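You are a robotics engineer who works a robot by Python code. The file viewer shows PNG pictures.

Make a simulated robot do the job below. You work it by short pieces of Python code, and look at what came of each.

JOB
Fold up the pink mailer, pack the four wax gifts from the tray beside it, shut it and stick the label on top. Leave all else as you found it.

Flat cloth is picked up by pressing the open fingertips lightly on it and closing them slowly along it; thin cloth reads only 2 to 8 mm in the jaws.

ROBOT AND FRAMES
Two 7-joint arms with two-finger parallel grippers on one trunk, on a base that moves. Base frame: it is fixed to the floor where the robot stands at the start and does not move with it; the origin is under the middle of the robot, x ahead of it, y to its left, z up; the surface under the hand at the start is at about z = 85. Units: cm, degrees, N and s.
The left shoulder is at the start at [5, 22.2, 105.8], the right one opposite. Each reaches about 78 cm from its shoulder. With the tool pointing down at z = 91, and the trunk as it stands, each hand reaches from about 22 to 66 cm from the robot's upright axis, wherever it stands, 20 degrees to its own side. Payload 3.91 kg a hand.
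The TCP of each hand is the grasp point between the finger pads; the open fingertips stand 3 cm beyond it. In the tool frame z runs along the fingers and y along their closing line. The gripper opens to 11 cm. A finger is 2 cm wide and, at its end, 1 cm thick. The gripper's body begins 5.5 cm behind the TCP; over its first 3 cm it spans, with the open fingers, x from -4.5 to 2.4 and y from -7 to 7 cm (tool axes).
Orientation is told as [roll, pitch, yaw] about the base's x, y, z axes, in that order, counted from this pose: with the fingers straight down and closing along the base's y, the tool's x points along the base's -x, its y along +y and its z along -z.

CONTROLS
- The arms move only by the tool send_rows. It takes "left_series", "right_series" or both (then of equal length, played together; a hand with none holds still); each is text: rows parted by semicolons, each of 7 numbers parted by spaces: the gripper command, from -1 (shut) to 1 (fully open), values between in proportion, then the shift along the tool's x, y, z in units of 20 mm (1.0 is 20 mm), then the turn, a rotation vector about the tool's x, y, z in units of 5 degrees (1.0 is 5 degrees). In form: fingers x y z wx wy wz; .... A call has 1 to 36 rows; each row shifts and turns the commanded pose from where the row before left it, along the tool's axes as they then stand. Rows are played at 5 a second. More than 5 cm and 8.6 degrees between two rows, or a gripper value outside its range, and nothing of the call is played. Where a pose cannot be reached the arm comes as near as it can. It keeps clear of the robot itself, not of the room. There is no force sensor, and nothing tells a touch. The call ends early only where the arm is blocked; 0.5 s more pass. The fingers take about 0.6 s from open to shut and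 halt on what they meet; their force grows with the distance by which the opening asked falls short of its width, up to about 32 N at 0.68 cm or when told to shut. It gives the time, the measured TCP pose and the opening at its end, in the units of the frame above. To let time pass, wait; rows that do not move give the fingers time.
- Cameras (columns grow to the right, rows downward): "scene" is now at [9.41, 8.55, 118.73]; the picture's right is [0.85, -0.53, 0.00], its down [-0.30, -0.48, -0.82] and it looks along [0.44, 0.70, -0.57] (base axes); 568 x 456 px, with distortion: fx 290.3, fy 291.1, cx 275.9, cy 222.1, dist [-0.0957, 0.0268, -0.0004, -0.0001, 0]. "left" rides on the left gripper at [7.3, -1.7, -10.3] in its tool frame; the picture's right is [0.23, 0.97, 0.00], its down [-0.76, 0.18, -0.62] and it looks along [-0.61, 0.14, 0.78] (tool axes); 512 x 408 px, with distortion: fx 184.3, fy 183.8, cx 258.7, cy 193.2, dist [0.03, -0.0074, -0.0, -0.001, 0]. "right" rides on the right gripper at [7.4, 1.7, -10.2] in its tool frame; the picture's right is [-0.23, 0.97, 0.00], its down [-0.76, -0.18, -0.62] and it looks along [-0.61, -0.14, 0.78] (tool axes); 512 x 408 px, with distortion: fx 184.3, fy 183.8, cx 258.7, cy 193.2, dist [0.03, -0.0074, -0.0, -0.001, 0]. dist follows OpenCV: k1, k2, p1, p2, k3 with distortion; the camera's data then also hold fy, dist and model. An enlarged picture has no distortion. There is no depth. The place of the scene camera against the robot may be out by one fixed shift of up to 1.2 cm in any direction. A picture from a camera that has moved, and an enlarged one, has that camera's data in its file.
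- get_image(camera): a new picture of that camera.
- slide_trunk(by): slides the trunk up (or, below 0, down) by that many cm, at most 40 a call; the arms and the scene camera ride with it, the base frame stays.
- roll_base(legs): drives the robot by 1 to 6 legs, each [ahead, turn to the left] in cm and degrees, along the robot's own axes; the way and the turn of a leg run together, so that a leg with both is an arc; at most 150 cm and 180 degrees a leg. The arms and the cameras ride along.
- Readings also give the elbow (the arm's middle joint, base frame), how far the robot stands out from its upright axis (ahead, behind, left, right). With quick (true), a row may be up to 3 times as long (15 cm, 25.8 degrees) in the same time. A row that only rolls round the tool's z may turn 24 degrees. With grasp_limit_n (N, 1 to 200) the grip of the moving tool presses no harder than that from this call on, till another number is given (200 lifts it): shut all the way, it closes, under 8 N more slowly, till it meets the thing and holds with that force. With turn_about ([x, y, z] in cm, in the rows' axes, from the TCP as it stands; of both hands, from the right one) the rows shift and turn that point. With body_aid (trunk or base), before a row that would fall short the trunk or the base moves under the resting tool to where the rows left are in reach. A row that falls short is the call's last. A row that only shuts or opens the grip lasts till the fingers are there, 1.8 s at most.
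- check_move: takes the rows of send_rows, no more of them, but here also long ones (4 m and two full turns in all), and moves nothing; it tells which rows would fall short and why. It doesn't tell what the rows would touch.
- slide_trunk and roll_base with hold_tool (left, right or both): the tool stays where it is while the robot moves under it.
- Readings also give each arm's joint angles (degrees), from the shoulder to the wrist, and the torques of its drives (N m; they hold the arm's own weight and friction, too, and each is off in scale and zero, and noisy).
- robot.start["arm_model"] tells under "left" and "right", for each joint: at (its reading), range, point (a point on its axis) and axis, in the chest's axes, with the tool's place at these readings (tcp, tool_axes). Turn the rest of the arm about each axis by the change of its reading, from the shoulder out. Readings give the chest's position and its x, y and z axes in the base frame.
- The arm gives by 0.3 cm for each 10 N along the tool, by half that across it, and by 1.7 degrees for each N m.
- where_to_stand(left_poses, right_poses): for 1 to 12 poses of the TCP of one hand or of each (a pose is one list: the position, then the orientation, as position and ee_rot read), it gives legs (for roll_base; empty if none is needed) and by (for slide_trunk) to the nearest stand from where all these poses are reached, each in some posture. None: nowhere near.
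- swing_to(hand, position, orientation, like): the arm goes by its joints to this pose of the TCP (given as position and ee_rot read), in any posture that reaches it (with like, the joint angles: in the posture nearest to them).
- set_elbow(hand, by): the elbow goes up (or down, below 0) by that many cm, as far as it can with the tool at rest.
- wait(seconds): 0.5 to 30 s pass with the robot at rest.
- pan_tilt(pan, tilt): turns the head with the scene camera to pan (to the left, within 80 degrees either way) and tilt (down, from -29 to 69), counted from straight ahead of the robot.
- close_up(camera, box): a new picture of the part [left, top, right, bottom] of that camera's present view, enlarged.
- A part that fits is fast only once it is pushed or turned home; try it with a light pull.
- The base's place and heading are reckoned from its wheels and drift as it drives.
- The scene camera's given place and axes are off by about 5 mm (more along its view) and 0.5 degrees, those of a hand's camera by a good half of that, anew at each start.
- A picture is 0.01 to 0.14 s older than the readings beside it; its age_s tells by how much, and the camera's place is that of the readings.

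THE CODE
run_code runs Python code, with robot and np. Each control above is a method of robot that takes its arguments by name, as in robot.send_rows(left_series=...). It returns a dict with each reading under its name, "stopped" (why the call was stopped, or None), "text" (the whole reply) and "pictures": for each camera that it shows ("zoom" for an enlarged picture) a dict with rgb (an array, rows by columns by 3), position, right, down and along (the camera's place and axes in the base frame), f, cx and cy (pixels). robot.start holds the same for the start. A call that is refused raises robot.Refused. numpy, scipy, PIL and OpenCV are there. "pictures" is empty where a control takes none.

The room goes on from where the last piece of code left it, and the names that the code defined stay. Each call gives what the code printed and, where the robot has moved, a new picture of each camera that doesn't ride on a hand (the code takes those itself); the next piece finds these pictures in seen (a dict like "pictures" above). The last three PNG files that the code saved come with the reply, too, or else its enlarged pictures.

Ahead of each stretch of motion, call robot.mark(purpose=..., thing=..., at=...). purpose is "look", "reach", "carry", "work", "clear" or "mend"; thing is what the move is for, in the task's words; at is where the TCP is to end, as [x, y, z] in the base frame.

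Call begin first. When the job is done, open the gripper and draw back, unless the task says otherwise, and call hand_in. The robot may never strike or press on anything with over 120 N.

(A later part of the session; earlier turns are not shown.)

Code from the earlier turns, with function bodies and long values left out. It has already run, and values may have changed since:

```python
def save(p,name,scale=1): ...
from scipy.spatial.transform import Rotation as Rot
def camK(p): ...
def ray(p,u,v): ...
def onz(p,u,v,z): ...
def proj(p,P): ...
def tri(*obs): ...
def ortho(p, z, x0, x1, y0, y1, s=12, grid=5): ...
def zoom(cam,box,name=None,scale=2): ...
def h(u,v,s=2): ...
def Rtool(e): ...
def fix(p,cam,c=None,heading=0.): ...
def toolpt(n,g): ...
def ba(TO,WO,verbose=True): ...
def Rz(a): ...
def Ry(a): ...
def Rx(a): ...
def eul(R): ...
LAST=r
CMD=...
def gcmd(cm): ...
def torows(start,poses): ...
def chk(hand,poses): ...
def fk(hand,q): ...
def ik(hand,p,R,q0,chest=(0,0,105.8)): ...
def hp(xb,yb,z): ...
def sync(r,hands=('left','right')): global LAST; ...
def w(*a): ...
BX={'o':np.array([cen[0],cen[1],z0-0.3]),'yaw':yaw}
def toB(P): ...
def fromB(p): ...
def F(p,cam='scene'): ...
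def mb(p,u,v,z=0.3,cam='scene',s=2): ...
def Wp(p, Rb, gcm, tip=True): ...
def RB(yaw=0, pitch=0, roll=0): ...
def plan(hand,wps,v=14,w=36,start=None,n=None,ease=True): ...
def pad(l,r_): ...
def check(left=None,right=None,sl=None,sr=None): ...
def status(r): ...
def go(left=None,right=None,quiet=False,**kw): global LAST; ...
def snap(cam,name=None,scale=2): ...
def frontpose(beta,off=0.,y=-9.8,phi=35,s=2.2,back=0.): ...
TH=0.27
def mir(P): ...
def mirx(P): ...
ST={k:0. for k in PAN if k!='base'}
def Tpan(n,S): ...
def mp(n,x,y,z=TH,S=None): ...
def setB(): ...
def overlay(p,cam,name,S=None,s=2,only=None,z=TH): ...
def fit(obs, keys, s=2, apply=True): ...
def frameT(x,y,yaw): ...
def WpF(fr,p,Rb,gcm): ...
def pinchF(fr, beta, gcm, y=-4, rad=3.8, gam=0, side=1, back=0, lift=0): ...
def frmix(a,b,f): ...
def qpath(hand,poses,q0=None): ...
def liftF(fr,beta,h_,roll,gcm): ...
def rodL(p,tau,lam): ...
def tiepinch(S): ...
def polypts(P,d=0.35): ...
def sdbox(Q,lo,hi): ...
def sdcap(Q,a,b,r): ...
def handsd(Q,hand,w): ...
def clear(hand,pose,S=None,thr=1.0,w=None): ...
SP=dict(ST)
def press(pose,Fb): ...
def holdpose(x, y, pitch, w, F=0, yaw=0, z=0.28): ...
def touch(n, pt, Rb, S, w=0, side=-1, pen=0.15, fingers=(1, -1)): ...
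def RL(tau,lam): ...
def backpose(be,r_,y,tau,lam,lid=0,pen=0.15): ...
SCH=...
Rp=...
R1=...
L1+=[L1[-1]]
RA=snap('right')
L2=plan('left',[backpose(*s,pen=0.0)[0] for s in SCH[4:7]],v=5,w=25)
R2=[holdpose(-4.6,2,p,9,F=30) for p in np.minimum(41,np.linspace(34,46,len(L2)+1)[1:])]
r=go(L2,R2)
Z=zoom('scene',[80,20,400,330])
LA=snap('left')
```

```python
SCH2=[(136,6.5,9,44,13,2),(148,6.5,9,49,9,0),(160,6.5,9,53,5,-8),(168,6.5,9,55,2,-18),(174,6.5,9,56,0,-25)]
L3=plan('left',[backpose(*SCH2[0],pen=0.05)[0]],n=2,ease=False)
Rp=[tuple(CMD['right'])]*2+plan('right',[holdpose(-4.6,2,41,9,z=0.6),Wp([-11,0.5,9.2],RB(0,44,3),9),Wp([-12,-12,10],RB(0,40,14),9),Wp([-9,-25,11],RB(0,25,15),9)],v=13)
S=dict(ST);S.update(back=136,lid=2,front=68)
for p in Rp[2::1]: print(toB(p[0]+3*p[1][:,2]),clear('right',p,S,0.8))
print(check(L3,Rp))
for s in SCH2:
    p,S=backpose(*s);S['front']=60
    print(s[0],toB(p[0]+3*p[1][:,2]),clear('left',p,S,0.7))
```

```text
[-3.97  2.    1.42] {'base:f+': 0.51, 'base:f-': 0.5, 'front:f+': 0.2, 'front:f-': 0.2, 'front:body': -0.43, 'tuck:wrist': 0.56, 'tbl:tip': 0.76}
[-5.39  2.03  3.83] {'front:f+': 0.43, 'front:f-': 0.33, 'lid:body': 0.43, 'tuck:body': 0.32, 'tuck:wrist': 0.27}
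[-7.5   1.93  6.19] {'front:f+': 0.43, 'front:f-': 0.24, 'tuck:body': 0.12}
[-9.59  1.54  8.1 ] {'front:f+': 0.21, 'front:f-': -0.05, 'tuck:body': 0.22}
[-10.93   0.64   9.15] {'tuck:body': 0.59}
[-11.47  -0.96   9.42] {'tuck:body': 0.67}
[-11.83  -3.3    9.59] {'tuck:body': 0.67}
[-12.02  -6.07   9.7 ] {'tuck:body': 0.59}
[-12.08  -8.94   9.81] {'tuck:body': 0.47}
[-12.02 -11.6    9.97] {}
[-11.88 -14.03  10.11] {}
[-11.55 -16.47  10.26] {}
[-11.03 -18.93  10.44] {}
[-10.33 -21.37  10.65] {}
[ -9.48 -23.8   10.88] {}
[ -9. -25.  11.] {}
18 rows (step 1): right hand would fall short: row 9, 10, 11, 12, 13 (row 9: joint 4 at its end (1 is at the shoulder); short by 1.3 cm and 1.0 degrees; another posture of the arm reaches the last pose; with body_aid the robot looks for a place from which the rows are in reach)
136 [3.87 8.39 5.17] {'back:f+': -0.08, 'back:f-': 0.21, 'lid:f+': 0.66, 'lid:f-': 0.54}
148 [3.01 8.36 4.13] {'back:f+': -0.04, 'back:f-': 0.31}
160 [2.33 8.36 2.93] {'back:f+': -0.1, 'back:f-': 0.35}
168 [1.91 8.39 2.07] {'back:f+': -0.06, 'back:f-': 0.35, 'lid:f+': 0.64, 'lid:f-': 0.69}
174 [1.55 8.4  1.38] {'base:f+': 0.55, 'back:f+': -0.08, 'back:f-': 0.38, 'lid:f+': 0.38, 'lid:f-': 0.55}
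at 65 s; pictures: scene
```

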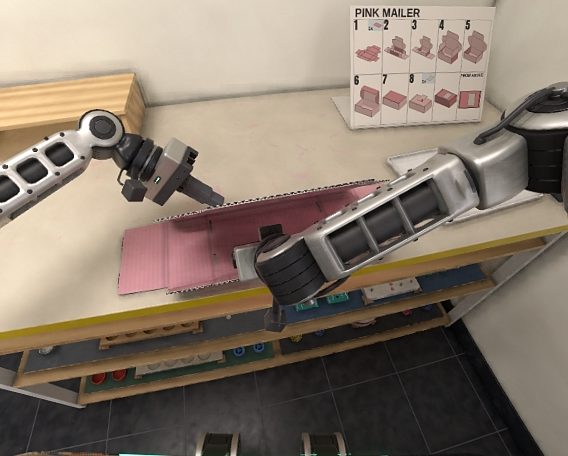

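```python
S=dict(ST);S.update(back=135,lid=1,front=70)
for xr,zr,pt in[(-9.6,8.9,41),(-9.0,8.6,40)]:
    Rp=[tuple(CMD['right'])]*2+plan('right',[holdpose(-4.6,2,41,9,z=0.6),Wp([xr,0.0,zr],RB(0,pt,4),7),Wp([xr,-11,zr+0.5],RB(0,pt-2,16),5),Wp([-7.5,-24,11],RB(0,24,16),7)],v=13)
    print([(toB(p[0]+3*p[1][:,2]).round(1).tolist(),clear('right',p,S,0.3)) for p in Rp[2:] if clear('right',p,S,0.3)])
    print(check(L3,Rp))
```

```text
[([-4.0, 2.0, 1.4], {'front:f+': -0.03, 'front:f-': -0.04, 'front:body': -0.6}), ([-7.1, 1.6, 6.5], {'tuck:body': 0.16}), ([-8.8, 0.8, 8.3], {'tuck:body': 0.01}), ([-9.7, -0.4, 8.9], {'tuck:body': 0.17}), ([-10.1, -2.3, 9.1], {'tuck:body': 0.21}), ([-10.1, -4.9, 9.2], {'tuck:body': 0.07}), ([-9.9, -7.8, 9.2], {'tuck:body': -0.16})]
17 rows (step 1): every row is in reach
[([-4.0, 2.0, 1.4], {'front:f+': -0.03, 'front:f-': -0.03, 'front:body': -0.61}), ([-6.9, 1.5, 6.4], {'tuck:body': -0.08}), ([-8.5, 0.7, 8.2], {'tuck:body': -0.31}), ([-9.2, -0.6, 8.7], {'front:f-': 0.26, 'tuck:body': -0.23}), ([-9.5, -2.6, 8.8], {'front:f-': 0.06, 'tuck:body': -0.24}), ([-9.4, -5.2, 8.9], {'front:f-': 0.02, 'tuck:body': -0.34}), ([-9.2, -8.0, 8.9], {'front:f-': 0.13, 'tuck:body': -0.52, 'eFR:f-': 0.21}), ([-8.9, -13.1, 9.2], {'tuck:body': 0.05})]
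17 rows (step 1): every row is in reach
at 65 s; pictures: scene
```

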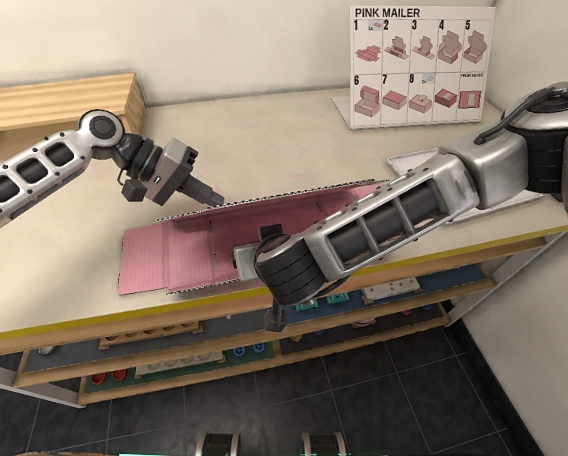

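```python
xr,zr,pt=-9.8,8.8,41
Rp=[tuple(CMD['right'])]*2+plan('right',[holdpose(-4.6,2,41,9,z=0.6),Wp([xr,0.0,zr],RB(0,pt,4),7),Wp([xr,-11,zr+0.4],RB(0,pt-1,16),5),Wp([-7.5,-24,11],RB(0,24,16),7)],v=13)
t=check(L3,Rp);print(t)
if 'every row' in t:
    robot.mark(purpose='clear',thing='base of the mailer, so the back wall can fold flat',at=list(map(float,Rp[-1][0])))
    r=go(L3,Rp);print(r['left_joint torques'])
    ST.update(back=135,lid=3,front=70)
    Z=zoom('scene',[80,100,400,350]);overlay(Z,'scene','a.png')
    LA=snap('left');overlay(LA,'left','l.png')
```

```text
17 rows (step 1): every row is in reach
left tipB [3.71 8.43 5.46] err [-0.21  0.05  0.21] rot [-0.17  0.14 -0.1 ] open 0.0 q [50.1, 42.5, -57.8, 89.1, 100.6, -65.1, 30.1] elb [-12.  45.  21.]
right tipB [ -7.49 -23.82  11.02] err [-0.    0.18  0.02] rot [-0.06 -0.28  0.19] open 7.06 q [109.6, 73.8, -121.1, 118.4, -89.8, 47.9, -147.7] elb [-42. -41.  37.]
t 69.1 stopped None
[9.22, 2.93, 4.94, 2.01, 0.16, 0.12, -0.21]
at 69 s; pictures: scene, a.png, l.png
```

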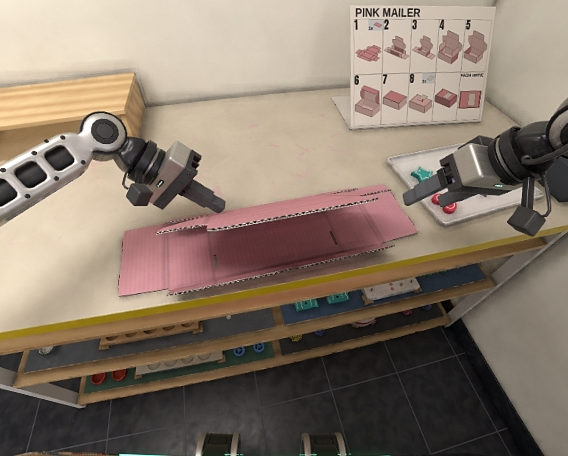

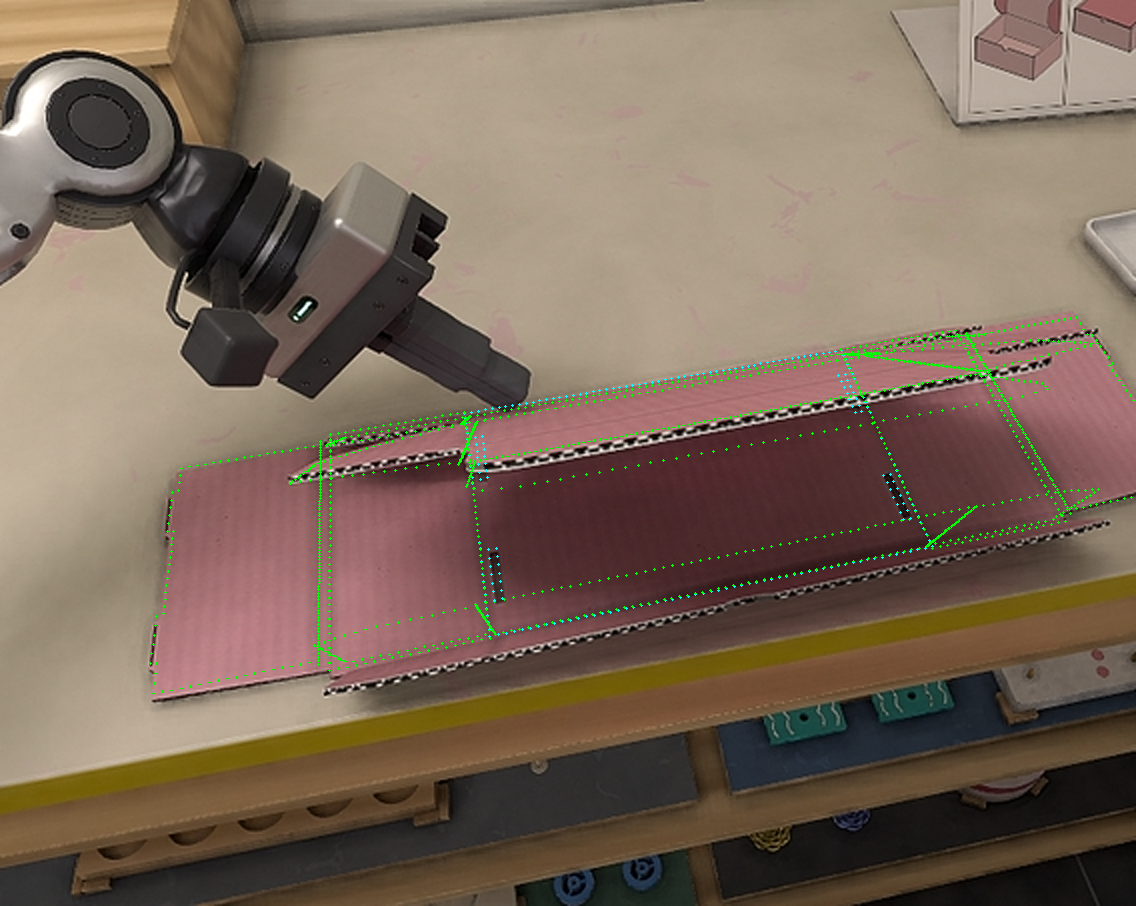

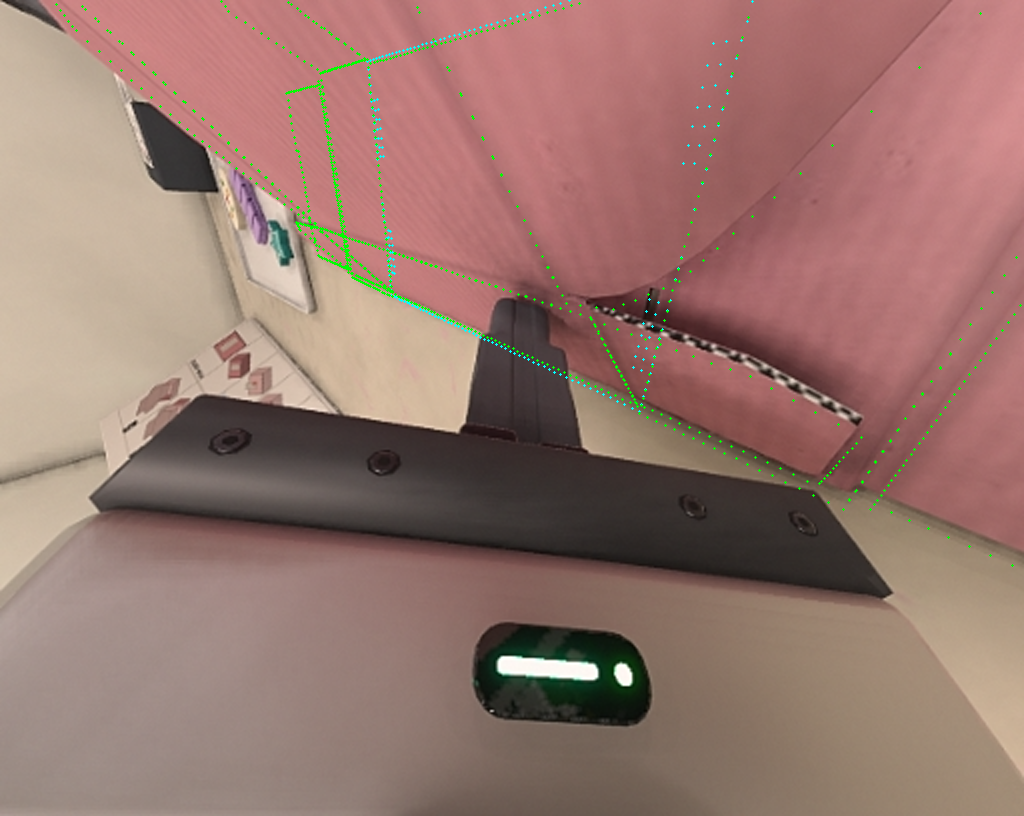

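```python
robot.mark(purpose='work',thing='back wall of the mailer',at=list(map(float,backpose(*SCH2[-1])[0][0])))
L3=plan('left',[backpose(148,6.5,9,49,9,0,pen=0.1)[0],backpose(162,6.5,9,53,5,0,pen=0.15)[0]],v=4,w=20)
r=go(L3,None);print(r['left_joint torques'])
ST.update(back=160,lid=0,front=50)
Z=zoom('scene',[80,100,400,350]);overlay(Z,'scene','a.png')
RA=snap('right','r.png')
```

```text
left tipB [2.76 8.28 4.56] err [ 0.47 -0.01  1.78] rot [-1.72 -1.36  0.38] open 0.0 q [51.0, 44.8, -62.1, 99.0, 86.3, -60.5, 49.7] elb [-12.  46.  21.]
right tipB [ -7.52 -23.82  11.05] err [-0.03  0.18  0.05] rot [ 0.03 -0.29  0.13] open 7.06 q [109.5, 73.7, -121.1, 118.3, -89.9, 47.9, -147.6] elb [-42. -41.  37.]
t 70.6 stopped None
[-3.36, 1.88, -6.76, 0.56, -0.13, -3.05, -0.32]
at 72 s; pictures: scene, a.png, r.png
```

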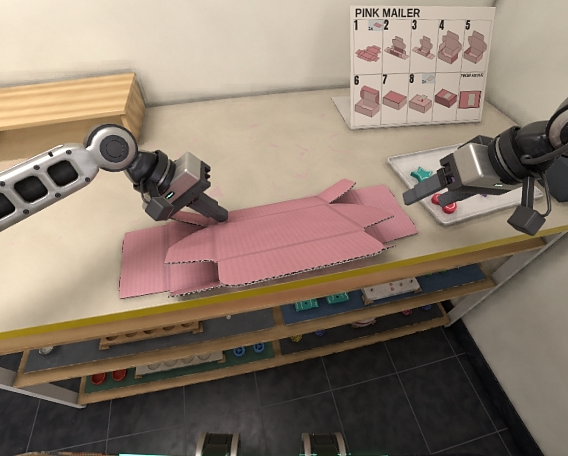

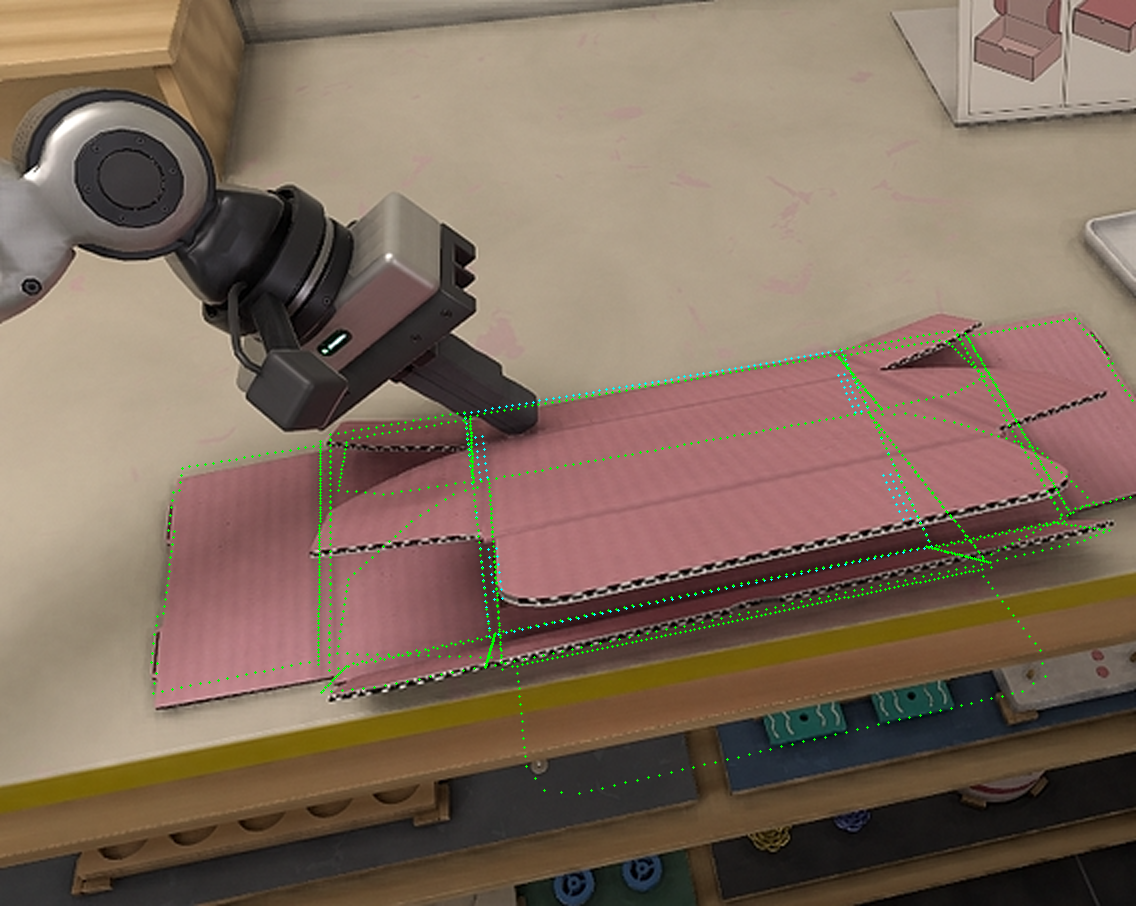

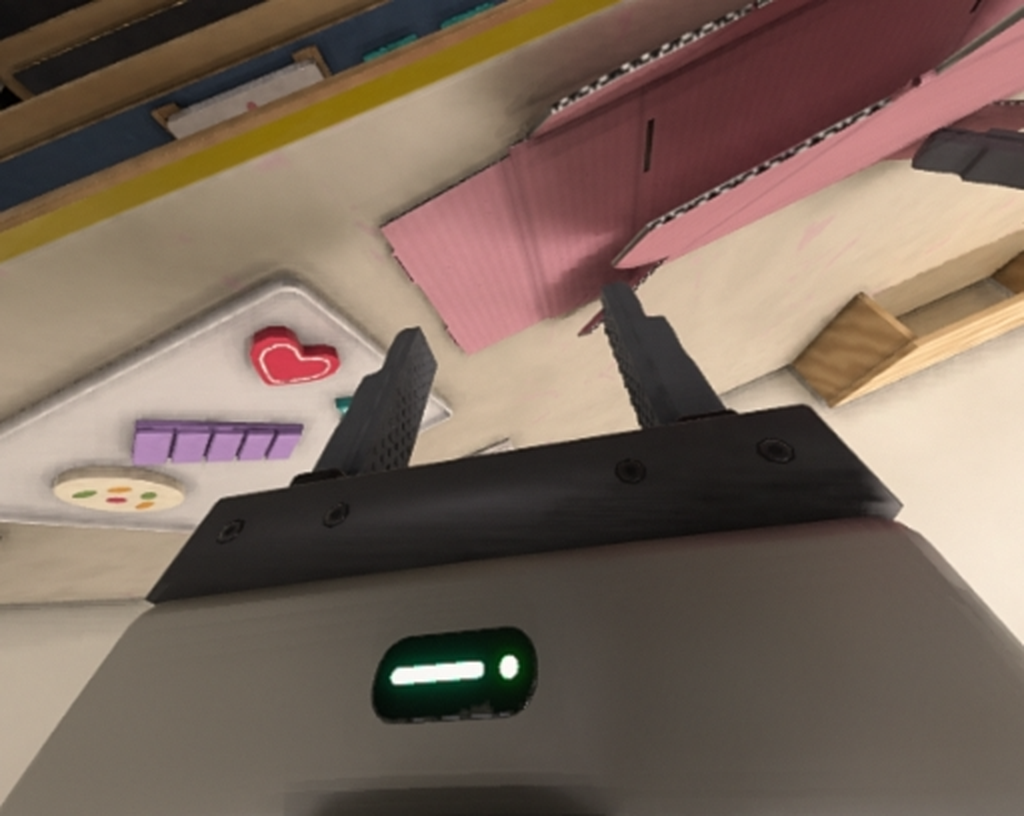

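```python
ST.update(back=129,lid=1,front=55);c=fromB([-0.3,0,0]);ST.update(x=c[0],y=c[1]);setB()
L3=plan('left',[backpose(142,6.5,9,47,11,0,pen=0.1)[0],backpose(130,6.5,9,41,15,0,pen=0.05)[0]],v=4,w=20)
Rp=plan('right',[Wp([-7,-17,8],RB(0,33,8),8),Wp([-6,-8,4.5],RB(0,37,2),9),holdpose(-4.4,0,37,9,z=1.2),holdpose(-4.4,0,37,9,F=28)+(3,)],v=12)
Rp=[tuple(CMD['right'])]*2+Rp
print([(toB(p[0]+3*p[1][:,2]).round(1).tolist(),clear('right',p,ST,0.5)) for p in Rp[2:] if clear('right',p,ST,0.5)])
t=check(L3,Rp);print(t)
if 'every row' in t:
    robot.mark(purpose='reach',thing='base of the mailer, to hold it',at=list(map(float,Rp[-1][0])))
    r=go(L3,Rp);print(r['left_joint torques'])
    Z=zoom('scene',[80,100,400,350]);overlay(Z,'scene','a.png')
```

```text
[([-3.6, 0.0, 1.0], {'base:f+': 0.14, 'base:f-': 0.14, 'tbl:tip': 0.4}), ([-3.5, 0.0, 0.4], {'base:f+': -0.28, 'base:f-': -0.28, 'tbl:tip': -0.18}), ([-3.5, -0.0, 0.2], {'base:f+': -0.54, 'base:f-': -0.49, 'tbl:tip': -0.45})]
17 rows (step 1): every row is in reach
left tipB [4.24 8.36 5.93] err [-0.2  -0.06  0.25] rot [-0.05  0.22  0.1 ] open 0.0 q [49.5, 41.8, -56.1, 86.3, 104.1, -66.8, 25.2] elb [-12.  45.  20.]
right tipB [-3.49  0.21  0.83] err [-0.04  0.21  0.67] rot [ 0.08 -0.3  -0.14] open 9.03 q [81.8, 18.9, -115.9, 116.5, -150.2, 73.1, -76.6] elb [-19. -26.  29.]
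t 77.6 stopped None
[9.98, 2.36, 5.74, 2.59, 0.77, 0.11, -0.16]
at 78 s; pictures: scene, a.png
```

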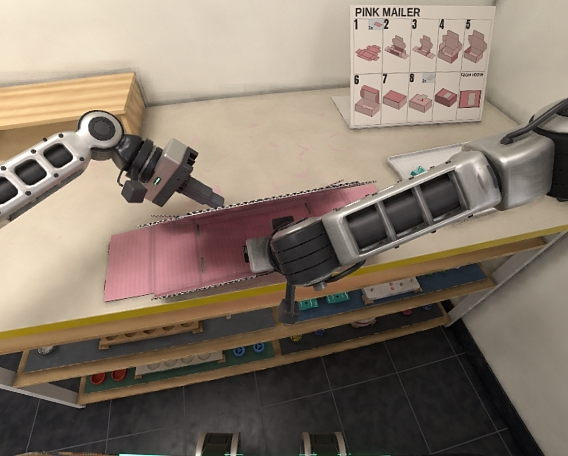

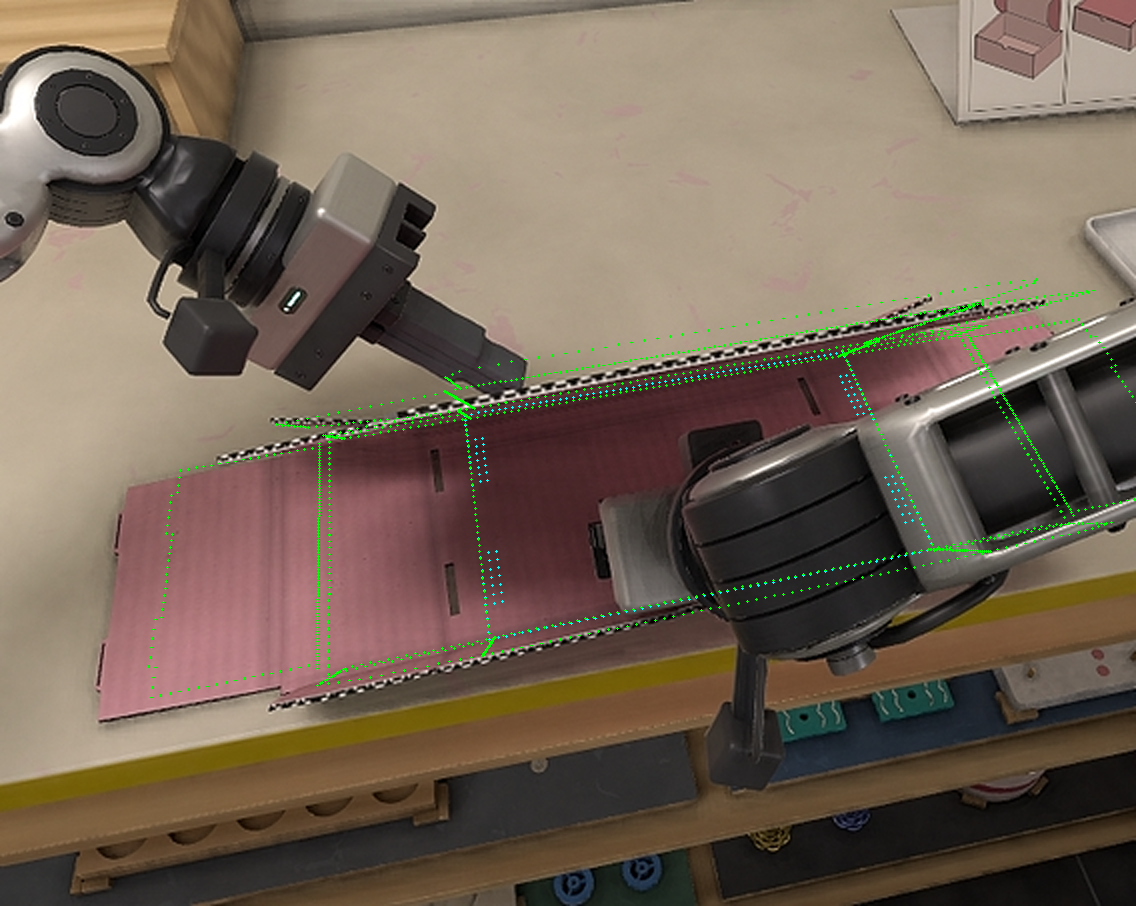

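```python
fit([(Z,'scene',(451,615),'base',(-5.62,11.4)),(Z,'scene',(454,564),'base',(-2.45,11.0)),(Z,'scene',(435,492),'base',(2.45,11.4)),(Z,'scene',(438,450),'base',(5.62,11.0)),(Z,'scene',(821,413),'base',(2.45,-11.4)),(Z,'scene',(797,378),'base',(5.62,-11.0)),
(Z,'scene',(128,487),'iL',(7.07,27.87)),(Z,'scene',(99,719),'iL',(-7.07,27.87)),
(Z,'scene',(450,661),'front',(-15.42,-11,TH/2),(-15.42,11,TH/2)),(Z,'scene',(700,359),'tuck',(37.37,-8,TH/2),(37.37,8,TH/2))],['x','y','yaw','front','back'])
setB();status(LAST)
print(clear('left',CMD['left'],ST,0.7),clear('right',CMD['right'],ST,0.7))
LA=snap('left');overlay(LA,'left','l.png')
RA=snap('right');overlay(RA,'right','r.png')
```

```text
fit {'x': 34.07, 'y': 61.7, 'yaw': 25.53, 'front': 57.54, 'back': 131.08} max res 0.12
left tipB [4.3  5.83 5.93] err [-0.2  -0.05  0.25] rot [-0.04  0.22  0.1 ] open 0.0 q [49.5, 41.8, -56.1, 86.3, 104.1, -66.8, 25.2] elb [-10.  43.  20.]
right tipB [-3.67 -2.09  0.83] err [-0.04  0.21  0.67] rot [ 0.07 -0.3  -0.14] open 9.03 q [81.8, 18.9, -115.9, 116.5, -150.2, 73.1, -76.6] elb [-20. -28.  29.]
t 77.6 stopped None
{'back:f+': 0.12, 'back:f-': 0.43} {'base:f+': -0.51, 'base:f-': -0.54, 'front:body': -0.07, 'tbl:tip': -0.45}
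at 78 s; pictures: l.png, r.png
```

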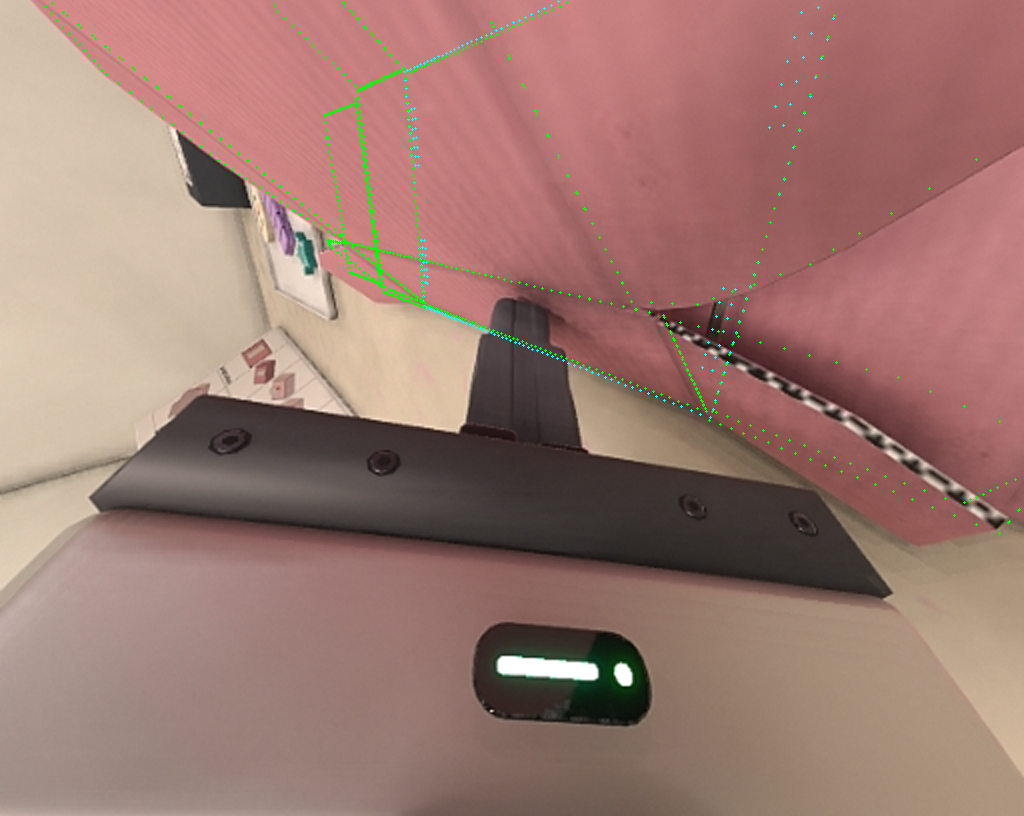

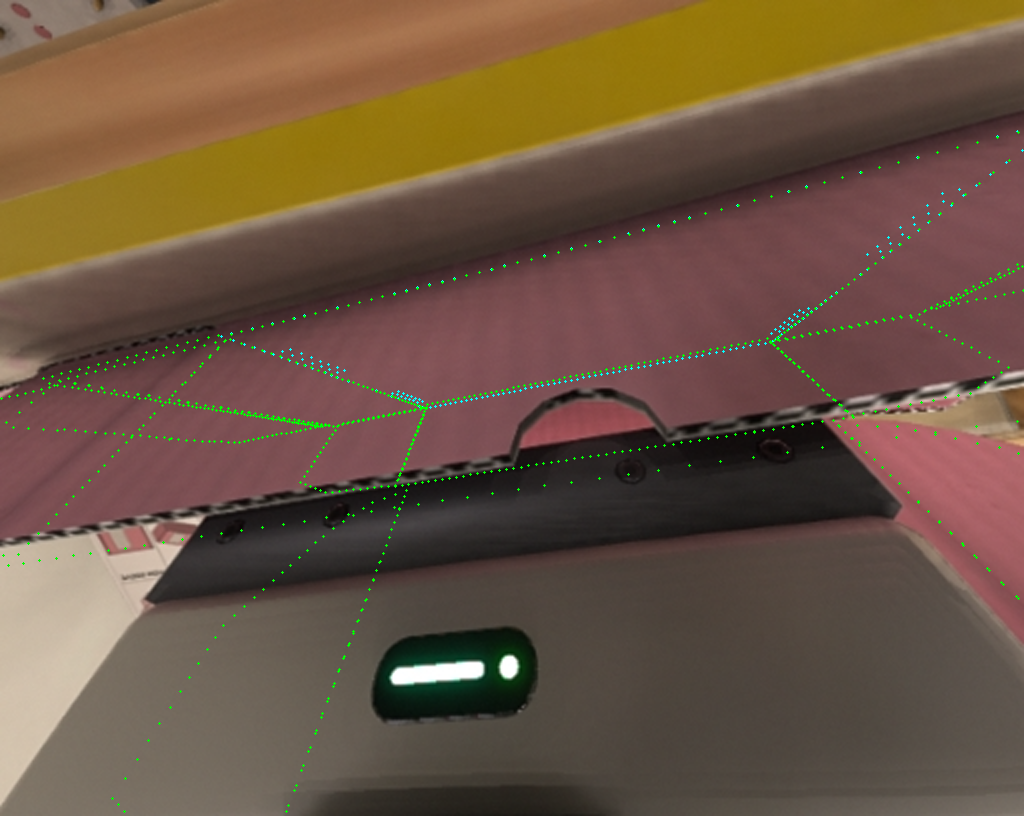

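```python
ST.update(eBL=-18,eBR=-22)
def retilt(hand,dp_list,pivot_tool,F):
    # lean the pressing hand about its fingertips' edge, keeping the press
    pass
Rr=CMD['right'][1];Ft=Rr.T@np.array([0,0,-28.]);Pc=CMD['right'][0]-Rr@(Ft*[0.015,0.015,0.03])
piv=Pc+Rr@np.array([0.93,0,3]);axR=Rr[:,1].copy()
def relean(da,F=28):
    R=Rot.from_rotvec(axR*np.radians(da)).as_matrix()@Rr
    return press((piv-R@np.array([0.93,0,3]),R,CMD['right'][2]),[0,0,-F])
print(eul(Rz(-BX['yaw'])@relean(34)[1]),eul(Rz(-BX['yaw'])@Rr))
SCH3=[(118,6.7,7.8,33,19,0),(104,7,9,23,23,0),(90,7.2,10,14,26,0),(78,7.3,10.6,9,27,0),(64,7.4,11.2,8,25,0)]
for s,da in zip(SCH3,(6,13,20,27,34)):
    p,S=backpose(*s,pen=0.0);S['back']=max(s[0],72);S['front']=62
    print(s[0],toB(p[0]+3*p[1][:,2]),clear('left',p,S,0.7),clear('right',relean(da),S,0.7))
```

```text
[-0.   -3.   -1.73] [ -0.   -37.    -1.73]
118 [5.55 7.3  6.5 ] {'back:f+': -0.03, 'back:f-': 0.17, 'lid:f+': 0.53, 'lid:f-': 0.32, 'eBL:body': -0.05} {'base:f+': -0.51, 'base:f-': -0.56, 'front:body': 0.32, 'tbl:tip': -0.48}
104 [6.98 8.59 7.09] {'back:f+': -0.02, 'back:f-': 0.05, 'lid:f+': 0.38, 'lid:f-': 0.05, 'eBL:body': -0.03} {'base:f+': -0.51, 'base:f-': -0.54, 'tbl:tip': -0.52}
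90 [8.72 9.63 7.16] {'back:f+': 0.04, 'back:f-': 0.01, 'lid:f+': 0.5, 'lid:f-': -0.06, 'eBL:f+': 0.68, 'eBL:f-': 0.68, 'eBL:body': 0.61, 'dL:f-': 0.32} {'base:f+': -0.51, 'base:f-': -0.62, 'tbl:tip': -0.54}
78 [10.29 10.24  6.79] {'back:f+': 0.24, 'back:f-': -0.04, 'lid:f-': -0.01, 'eBL:f+': 0.54, 'eBL:f-': 0.43, 'dL:f-': 0.09} {'base:f+': -0.51, 'base:f-': -0.63, 'tbl:tip': -0.56}
64 [12.01 10.89  6.01] {} {'base:f+': -0.51, 'base:f-': -0.63, 'tbl:tip': -0.56}
at 78 s; pictures: none, as the robot has not moved
```

```python
SCH3=[(118,6.7,8.2,33,20,0),(104,7,9.5,24,24,0),(90,7.2,10.3,15,26,0),(78,7.3,10.8,10,27,0),(66,7.4,12,12,24,0)]
Lp=plan('left',[backpose(*s,pen=0.0)[0] for s in SCH3]+[rodL([14,17,4.5],35,10)],v=6,w=22)
Rp=[relean(da) for da in np.minimum(34,np.linspace(0,44,len(Lp)+1)[1:])]
t=check(Lp,Rp);print(t)
if 'every row' in t:
    robot.mark(purpose='reach',thing='back left ear of the mailer',at=list(map(float,Lp[-1][0])))
    r=go(Lp,Rp)
    ST.update(back=73,lid=0,front=58)
    Z=zoom('scene',[70,20,390,330]);overlay(Z,'scene','a.png')
    LA=snap('left');overlay(LA,'left','l.png')
```

```text
17 rows (step 1): every row is in reach
left tipB [13.65 17.06  4.54] err [-0.34  0.07  0.02] rot [-0.39  0.07 -0.23] open 0.0 q [52.3, 43.6, -52.9, 57.0, 119.2, -76.6, 0.6] elb [-10.  43.  21.]
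right tipB [-3.52 -2.03  0.16] err [0.13 0.27 0.67] rot [ 0.01  0.2  -0.  ] open 9.02 q [84.8, 14.0, -106.7, 91.9, -98.6, 71.2, -113.1] elb [-18. -26.  31.]
t 82.2 stopped None
at 82 s; pictures: scene, a.png, l.png
```

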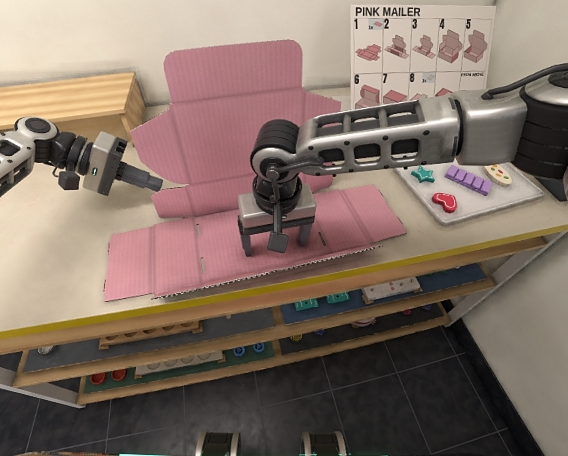

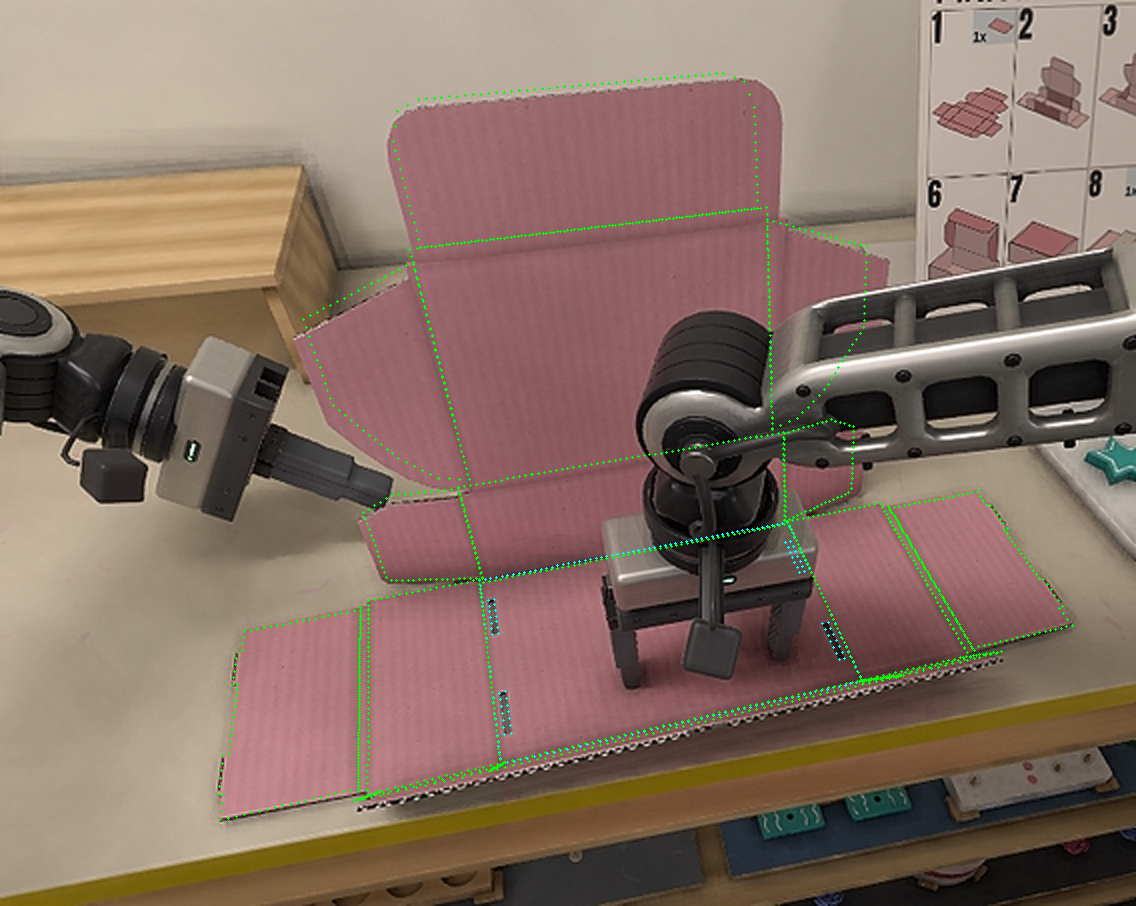

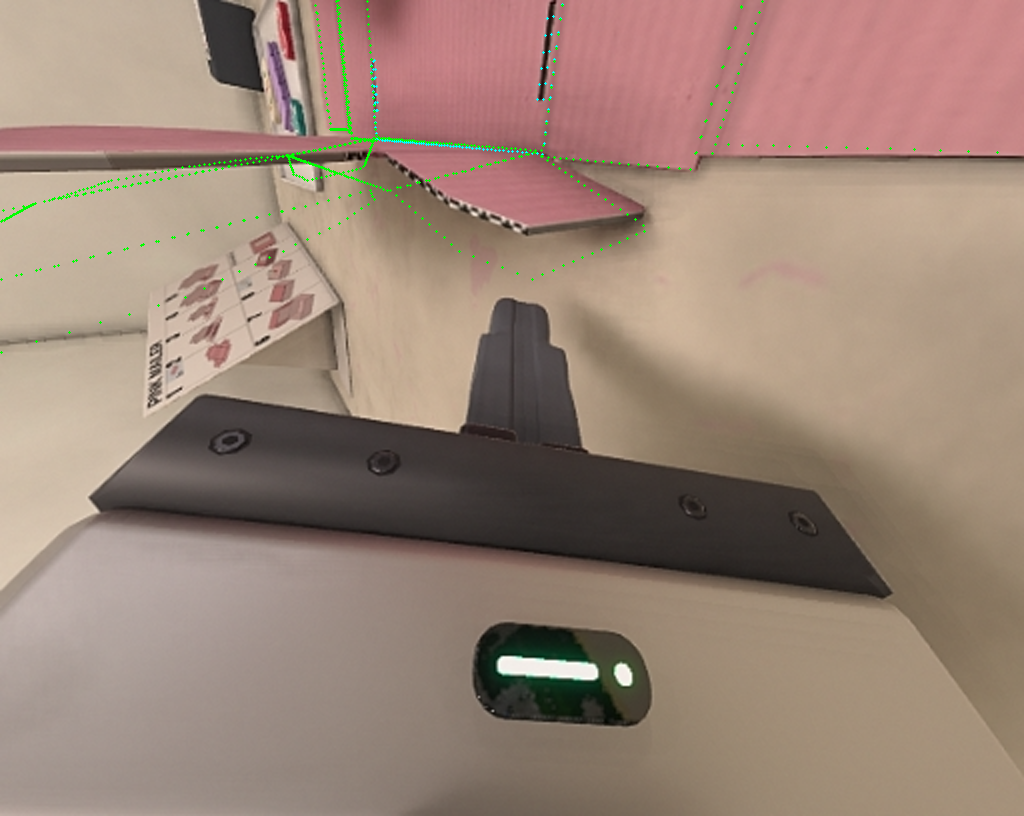

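```python
fit([(Z,'scene',(505,734),'base',(-5.62,11.4)),(Z,'scene',(506,692),'base',(-2.45,11.0)),(Z,'scene',(492,636),'base',(2.45,11.4)),(Z,'scene',(841,661),'base',(-5.62,-11.2)),
(Z,'scene',(244,632),'iL',(7.07,27.87)),(Z,'scene',(219,818),'iL',(-7.07,27.87)),(Z,'scene',(979,491),'iR',(7.07,-27.87)),(Z,'scene',(1073,624),'iR',(-7.07,-27.87)),
(Z,'scene',(500,777),'front',(-15.42,-11,TH/2),(-15.42,11,TH/2)),(Z,'scene',(600,93),'tuck',(37.37,-8,TH),(37.37,8,TH)),(Z,'scene',(292,340),'dL',(27.2,17.55)),(Z,'scene',(889,260),'dR',(27.2,-17.55)),(Z,'scene',(781,219),'lid',(30.25,-10.75)),
(LA,'left',(527,229),'eBL',(13.65,18.75)),(LA,'left',(644,211),'eBL',(8.3,18.75)),(LA,'left',(388,153),'back',(15.31,11.58)),(Z,'scene',(358,520),'eBL',(13.65,18.75))],['x','y','yaw','front','back','lid','tuck','dL','dR','eBL'])
setB()
def earpose(hand,n,al,wall,r_,hh,Rb,pen=0.1):
    S=dict(ST);S[n]=al;S['back' if n[1]=='B' else 'front']=wall
    sx=1 if n[1]=='B' else -1;sy=1 if n[2]=='L' else -1
    return touch(n,(sx*(7.65+hh),sy*(11.58+r_)),Rb,S,pen=pen),S
EB=[(-18,80,5.8,3.8,40,22),(0,84,5.6,3.8,42,16),(25,86,5.5,3.8,45,8),(50,86,5.5,3.8,48,0),(75,84,5.5,3.8,50,-5),(100,80,5.5,3.8,52,-8),(120,76,5.5,3.8,54,-12),(138,73,5.5,3.8,55,-18)]
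for al,wl,r_,hh,tau,lam in EB:
    p,S=earpose('left','eBL',al,wl,r_,hh,RL(tau,lam))
    print(al,toB(p[0]+3*p[1][:,2]),clear('left',p,S,0.8))
```

```text
fit {'x': 34.01, 'y': 61.69, 'yaw': 25.52, 'front': 56.03, 'back': 81.85, 'lid': -1.79, 'tuck': 3.35, 'dL': 6.9, 'dR': 6.13, 'eBL': -13.15} max res 0.31
-18 [11.14 16.87  3.33] {'eBL:f+': -0.09, 'eBL:f-': -0.32}
0 [ 9.19 17.19  3.58] {'eBL:f+': 0.08, 'eBL:f-': -0.14}
25 [ 6.73 16.94  3.64] {'eBL:f+': 0.27, 'eBL:f-': -0.04}
50 [ 4.72 15.79  3.71] {'eBL:f+': 0.43, 'eBL:f-': -0.05, 'dL:body': 0.79}
75 [ 3.54 13.86  3.94] {'eBL:f+': 0.58, 'eBL:f-': -0.11}
100 [ 2.75 11.39  4.31] {'eBL:f+': 0.62, 'eBL:f-': -0.11}
120 [3.   9.46 4.53] {'eBL:f+': 0.54, 'eBL:f-': -0.05}
138 [4.1  7.91 4.46] {'eBL:f+': 0.43, 'eBL:f-': -0.04}
at 82 s; pictures: none, as the robot has not moved
```

```python
EB=[(-13,82,5.8,3.8,40,18),(5,84,5.6,3.8,42,14),(25,86,5.5,3.8,45,8),(50,86,5.5,3.8,48,0),(75,85,5.5,3.8,50,-5),(100,82,5.5,3.8,52,-8),(120,79,5.5,3.8,54,-12),(138,77,5.5,3.8,55,-18)]
Lp=plan('left',[earpose('left','eBL',al,wl,r_,hh,RL(tau,lam))[0] for al,wl,r_,hh,tau,lam in EB],v=8,w=30)
t=check(Lp,None);print(t)
if 'every row' in t:
    robot.mark(purpose='work',thing='back left ear of the mailer',at=list(map(float,Lp[-1][0])))
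    r=go(Lp+[Lp[-1]]*2,None);print(r['left_joint torques'])
    S=dict(ST);S.update(back=77,eBL=138)
    Z=zoom('scene',[120,120,330,310]);overlay(Z,'scene','a.png',S)
    LA=snap('left');overlay(LA,'left','l.png',S)
def RF(pitch,roll,yaw=0): return Rz(yaw)@RB(0,pitch,roll)
EF=[(0,56,5.6,3.8,35,-25),(25,58,5.5,3.8,28,-28),(50,60,5.5,3.8,18,-32),(75,62,5.5,3.8,8,-35),(100,62,5.5,3.8,0,-35),(120,60,5.5,3.8,-5,-35),(138,58,5.5,3.8,-10,-33)]
for al,wl,r_,hh,pt,rl in EF:
    p,S=earpose('left','eFL',al,wl,r_,hh,RF(pt,rl));S['eBL']=75
    print(al,toB(p[0]+3*p[1][:,2]),clear('left',p,S,0.8))
```

```text
14 rows (step 1): every row is in reach
left tipB [3.41 7.89 4.44] err [-0.34 -0.02  0.18] rot [-0.06  0.19 -0.32] open 0.0 q [49.8, 49.8, -63.7, 111.0, 66.7, -58.0, 87.1] elb [-12.  46.  22.]
right tipB [-3.47 -2.04  0.16] err [0.13 0.27 0.67] rot [ 0.01  0.2  -0.  ] open 9.02 q [84.8, 14.0, -106.7, 91.9, -98.6, 71.2, -113.1] elb [-18. -26.  31.]
t 85.4 stopped None
[8.71, 3.33, 6.01, 1.91, 0.28, 0.71, -0.17]
0 [-10.67  17.3    2.55] {'eFL:f+': 0.06, 'eFL:f-': -0.15}
25 [-8.62 17.08  3.78] {'eFL:f+': 0.43, 'eFL:f-': -0.1}
50 [-6.81 15.79  4.81] {'eFL:f+': 0.63, 'eFL:f-': -0.1}
75 [-5.28 13.83  5.41] {'eFL:f+': 0.71, 'eFL:f-': -0.15}
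100 [-4.14 11.48  5.57] {'eFL:f+': 0.62, 'eFL:f-': -0.13}
120 [-4.53  9.55  5.38] {'eFL:f+': 0.42, 'eFL:f-': -0.11}
138 [-5.55  7.98  4.97] {'eFL:f+': 0.21, 'eFL:f-': -0.06}
at 85 s; pictures: scene, a.png, l.png
```

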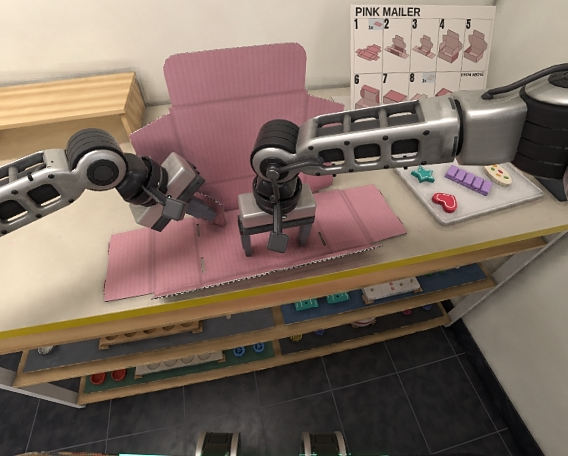

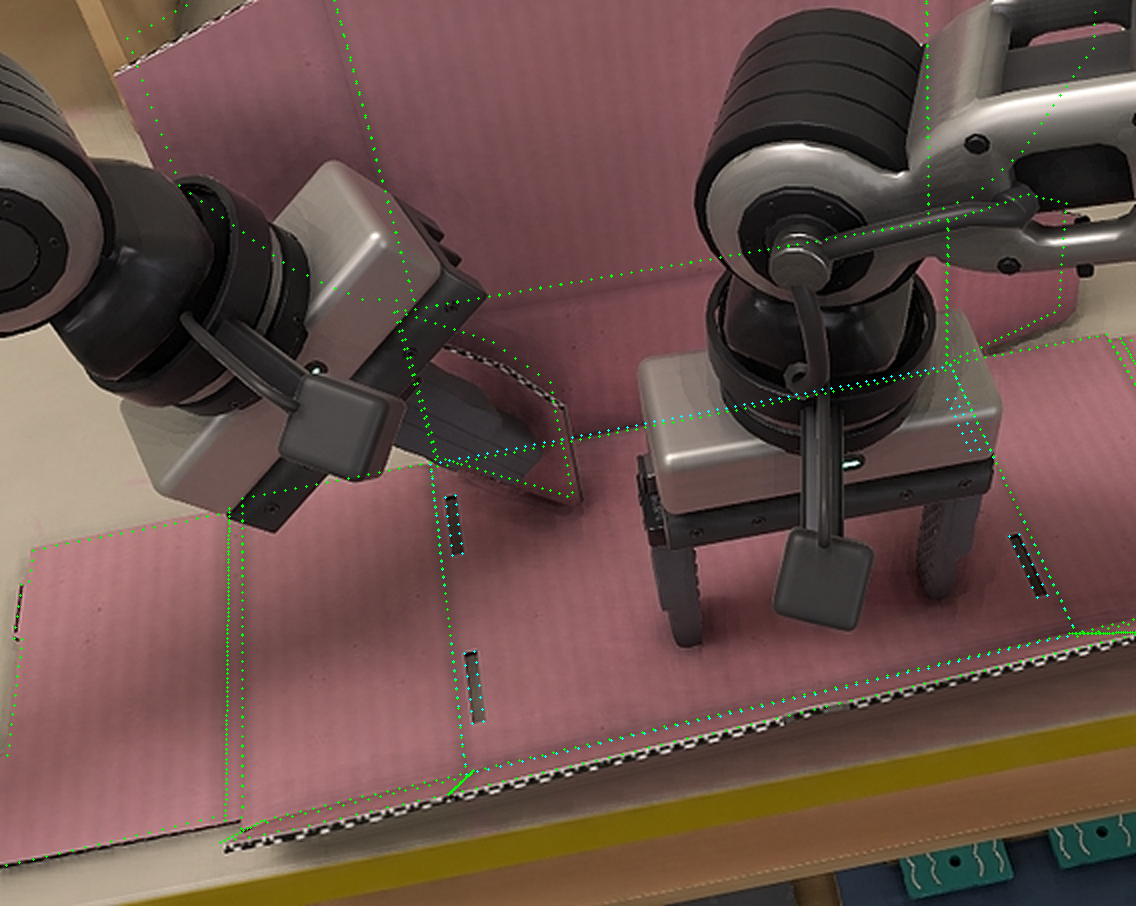

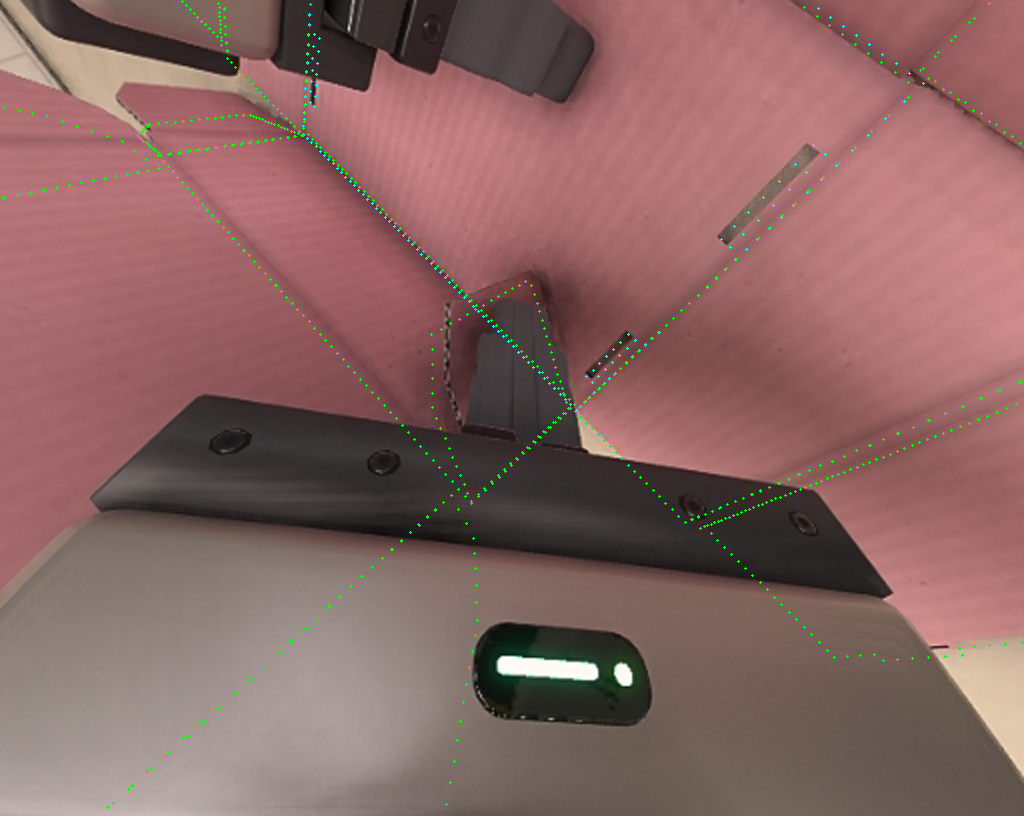

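```python
ST.update(eBL=75,back=82)
La=plan('left',[Wp([0.3,10,5],RL(55,-16),0),Wp([-2.5,16,5.5],RF(18,-33),0),Wp([-7,21,4.5],RF(28,-28),0),Wp([-11.8,20.8,3],RF(35,-25),0),Wp([-12,17.8,2.0],RF(35,-25),0)+(8,)],v=13,w=30)
for p in La[2:]:
    c=clear('left',p,ST,0.6)
    if c:print(toB(p[0]+3*p[1][:,2]),c)
EF=[(0,56,5.6,3.8,35,-25),(25,59,5.5,3.8,28,-28),(50,63,5.5,3.8,18,-32),(75,66,5.5,3.8,8,-35),(100,67,5.5,3.8,0,-35),(120,66,5.5,3.8,-5,-35),(138,64,5.5,3.8,-10,-33)]
Lb=plan('left',[earpose('left','eFL',al,wl,r_,hh,RF(pt,rl),pen=0.2)[0] for al,wl,r_,hh,pt,rl in EF],start=La[-1],v=8,w=30)
t=check(La+Lb,None);print(t)
if 'every row' in t:
    robot.mark(purpose='reach',thing='front left ear of the mailer',at=list(map(float,La[-1][0])))
    r=go(La,None,quiet=True)
    Z0_=zoom('scene',[120,120,330,310]);overlay(Z0_,'scene','b.png')
    robot.mark(purpose='work',thing='front left ear of the mailer',at=list(map(float,Lb[-1][0])))
    r=go(Lb+[Lb[-1]]*2,None)
    S=dict(ST);S.update(front=64,eFL=138)
    Z=zoom('scene',[120,120,330,310]);overlay(Z,'scene','a.png',S)
    LA=snap('left');overlay(LA,'left','l.png',S)
```

```text
24 rows (step 1): left hand would fall short: row 7, 8, 9, 10 (row 7: joint 4 at its end (1 is at the shoulder); short by 0.9 cm and 1.0 degrees; another posture of the arm reaches the last pose; with body_aid the robot looks for a place from which the rows are in reach)
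at 85 s; pictures: scene
```

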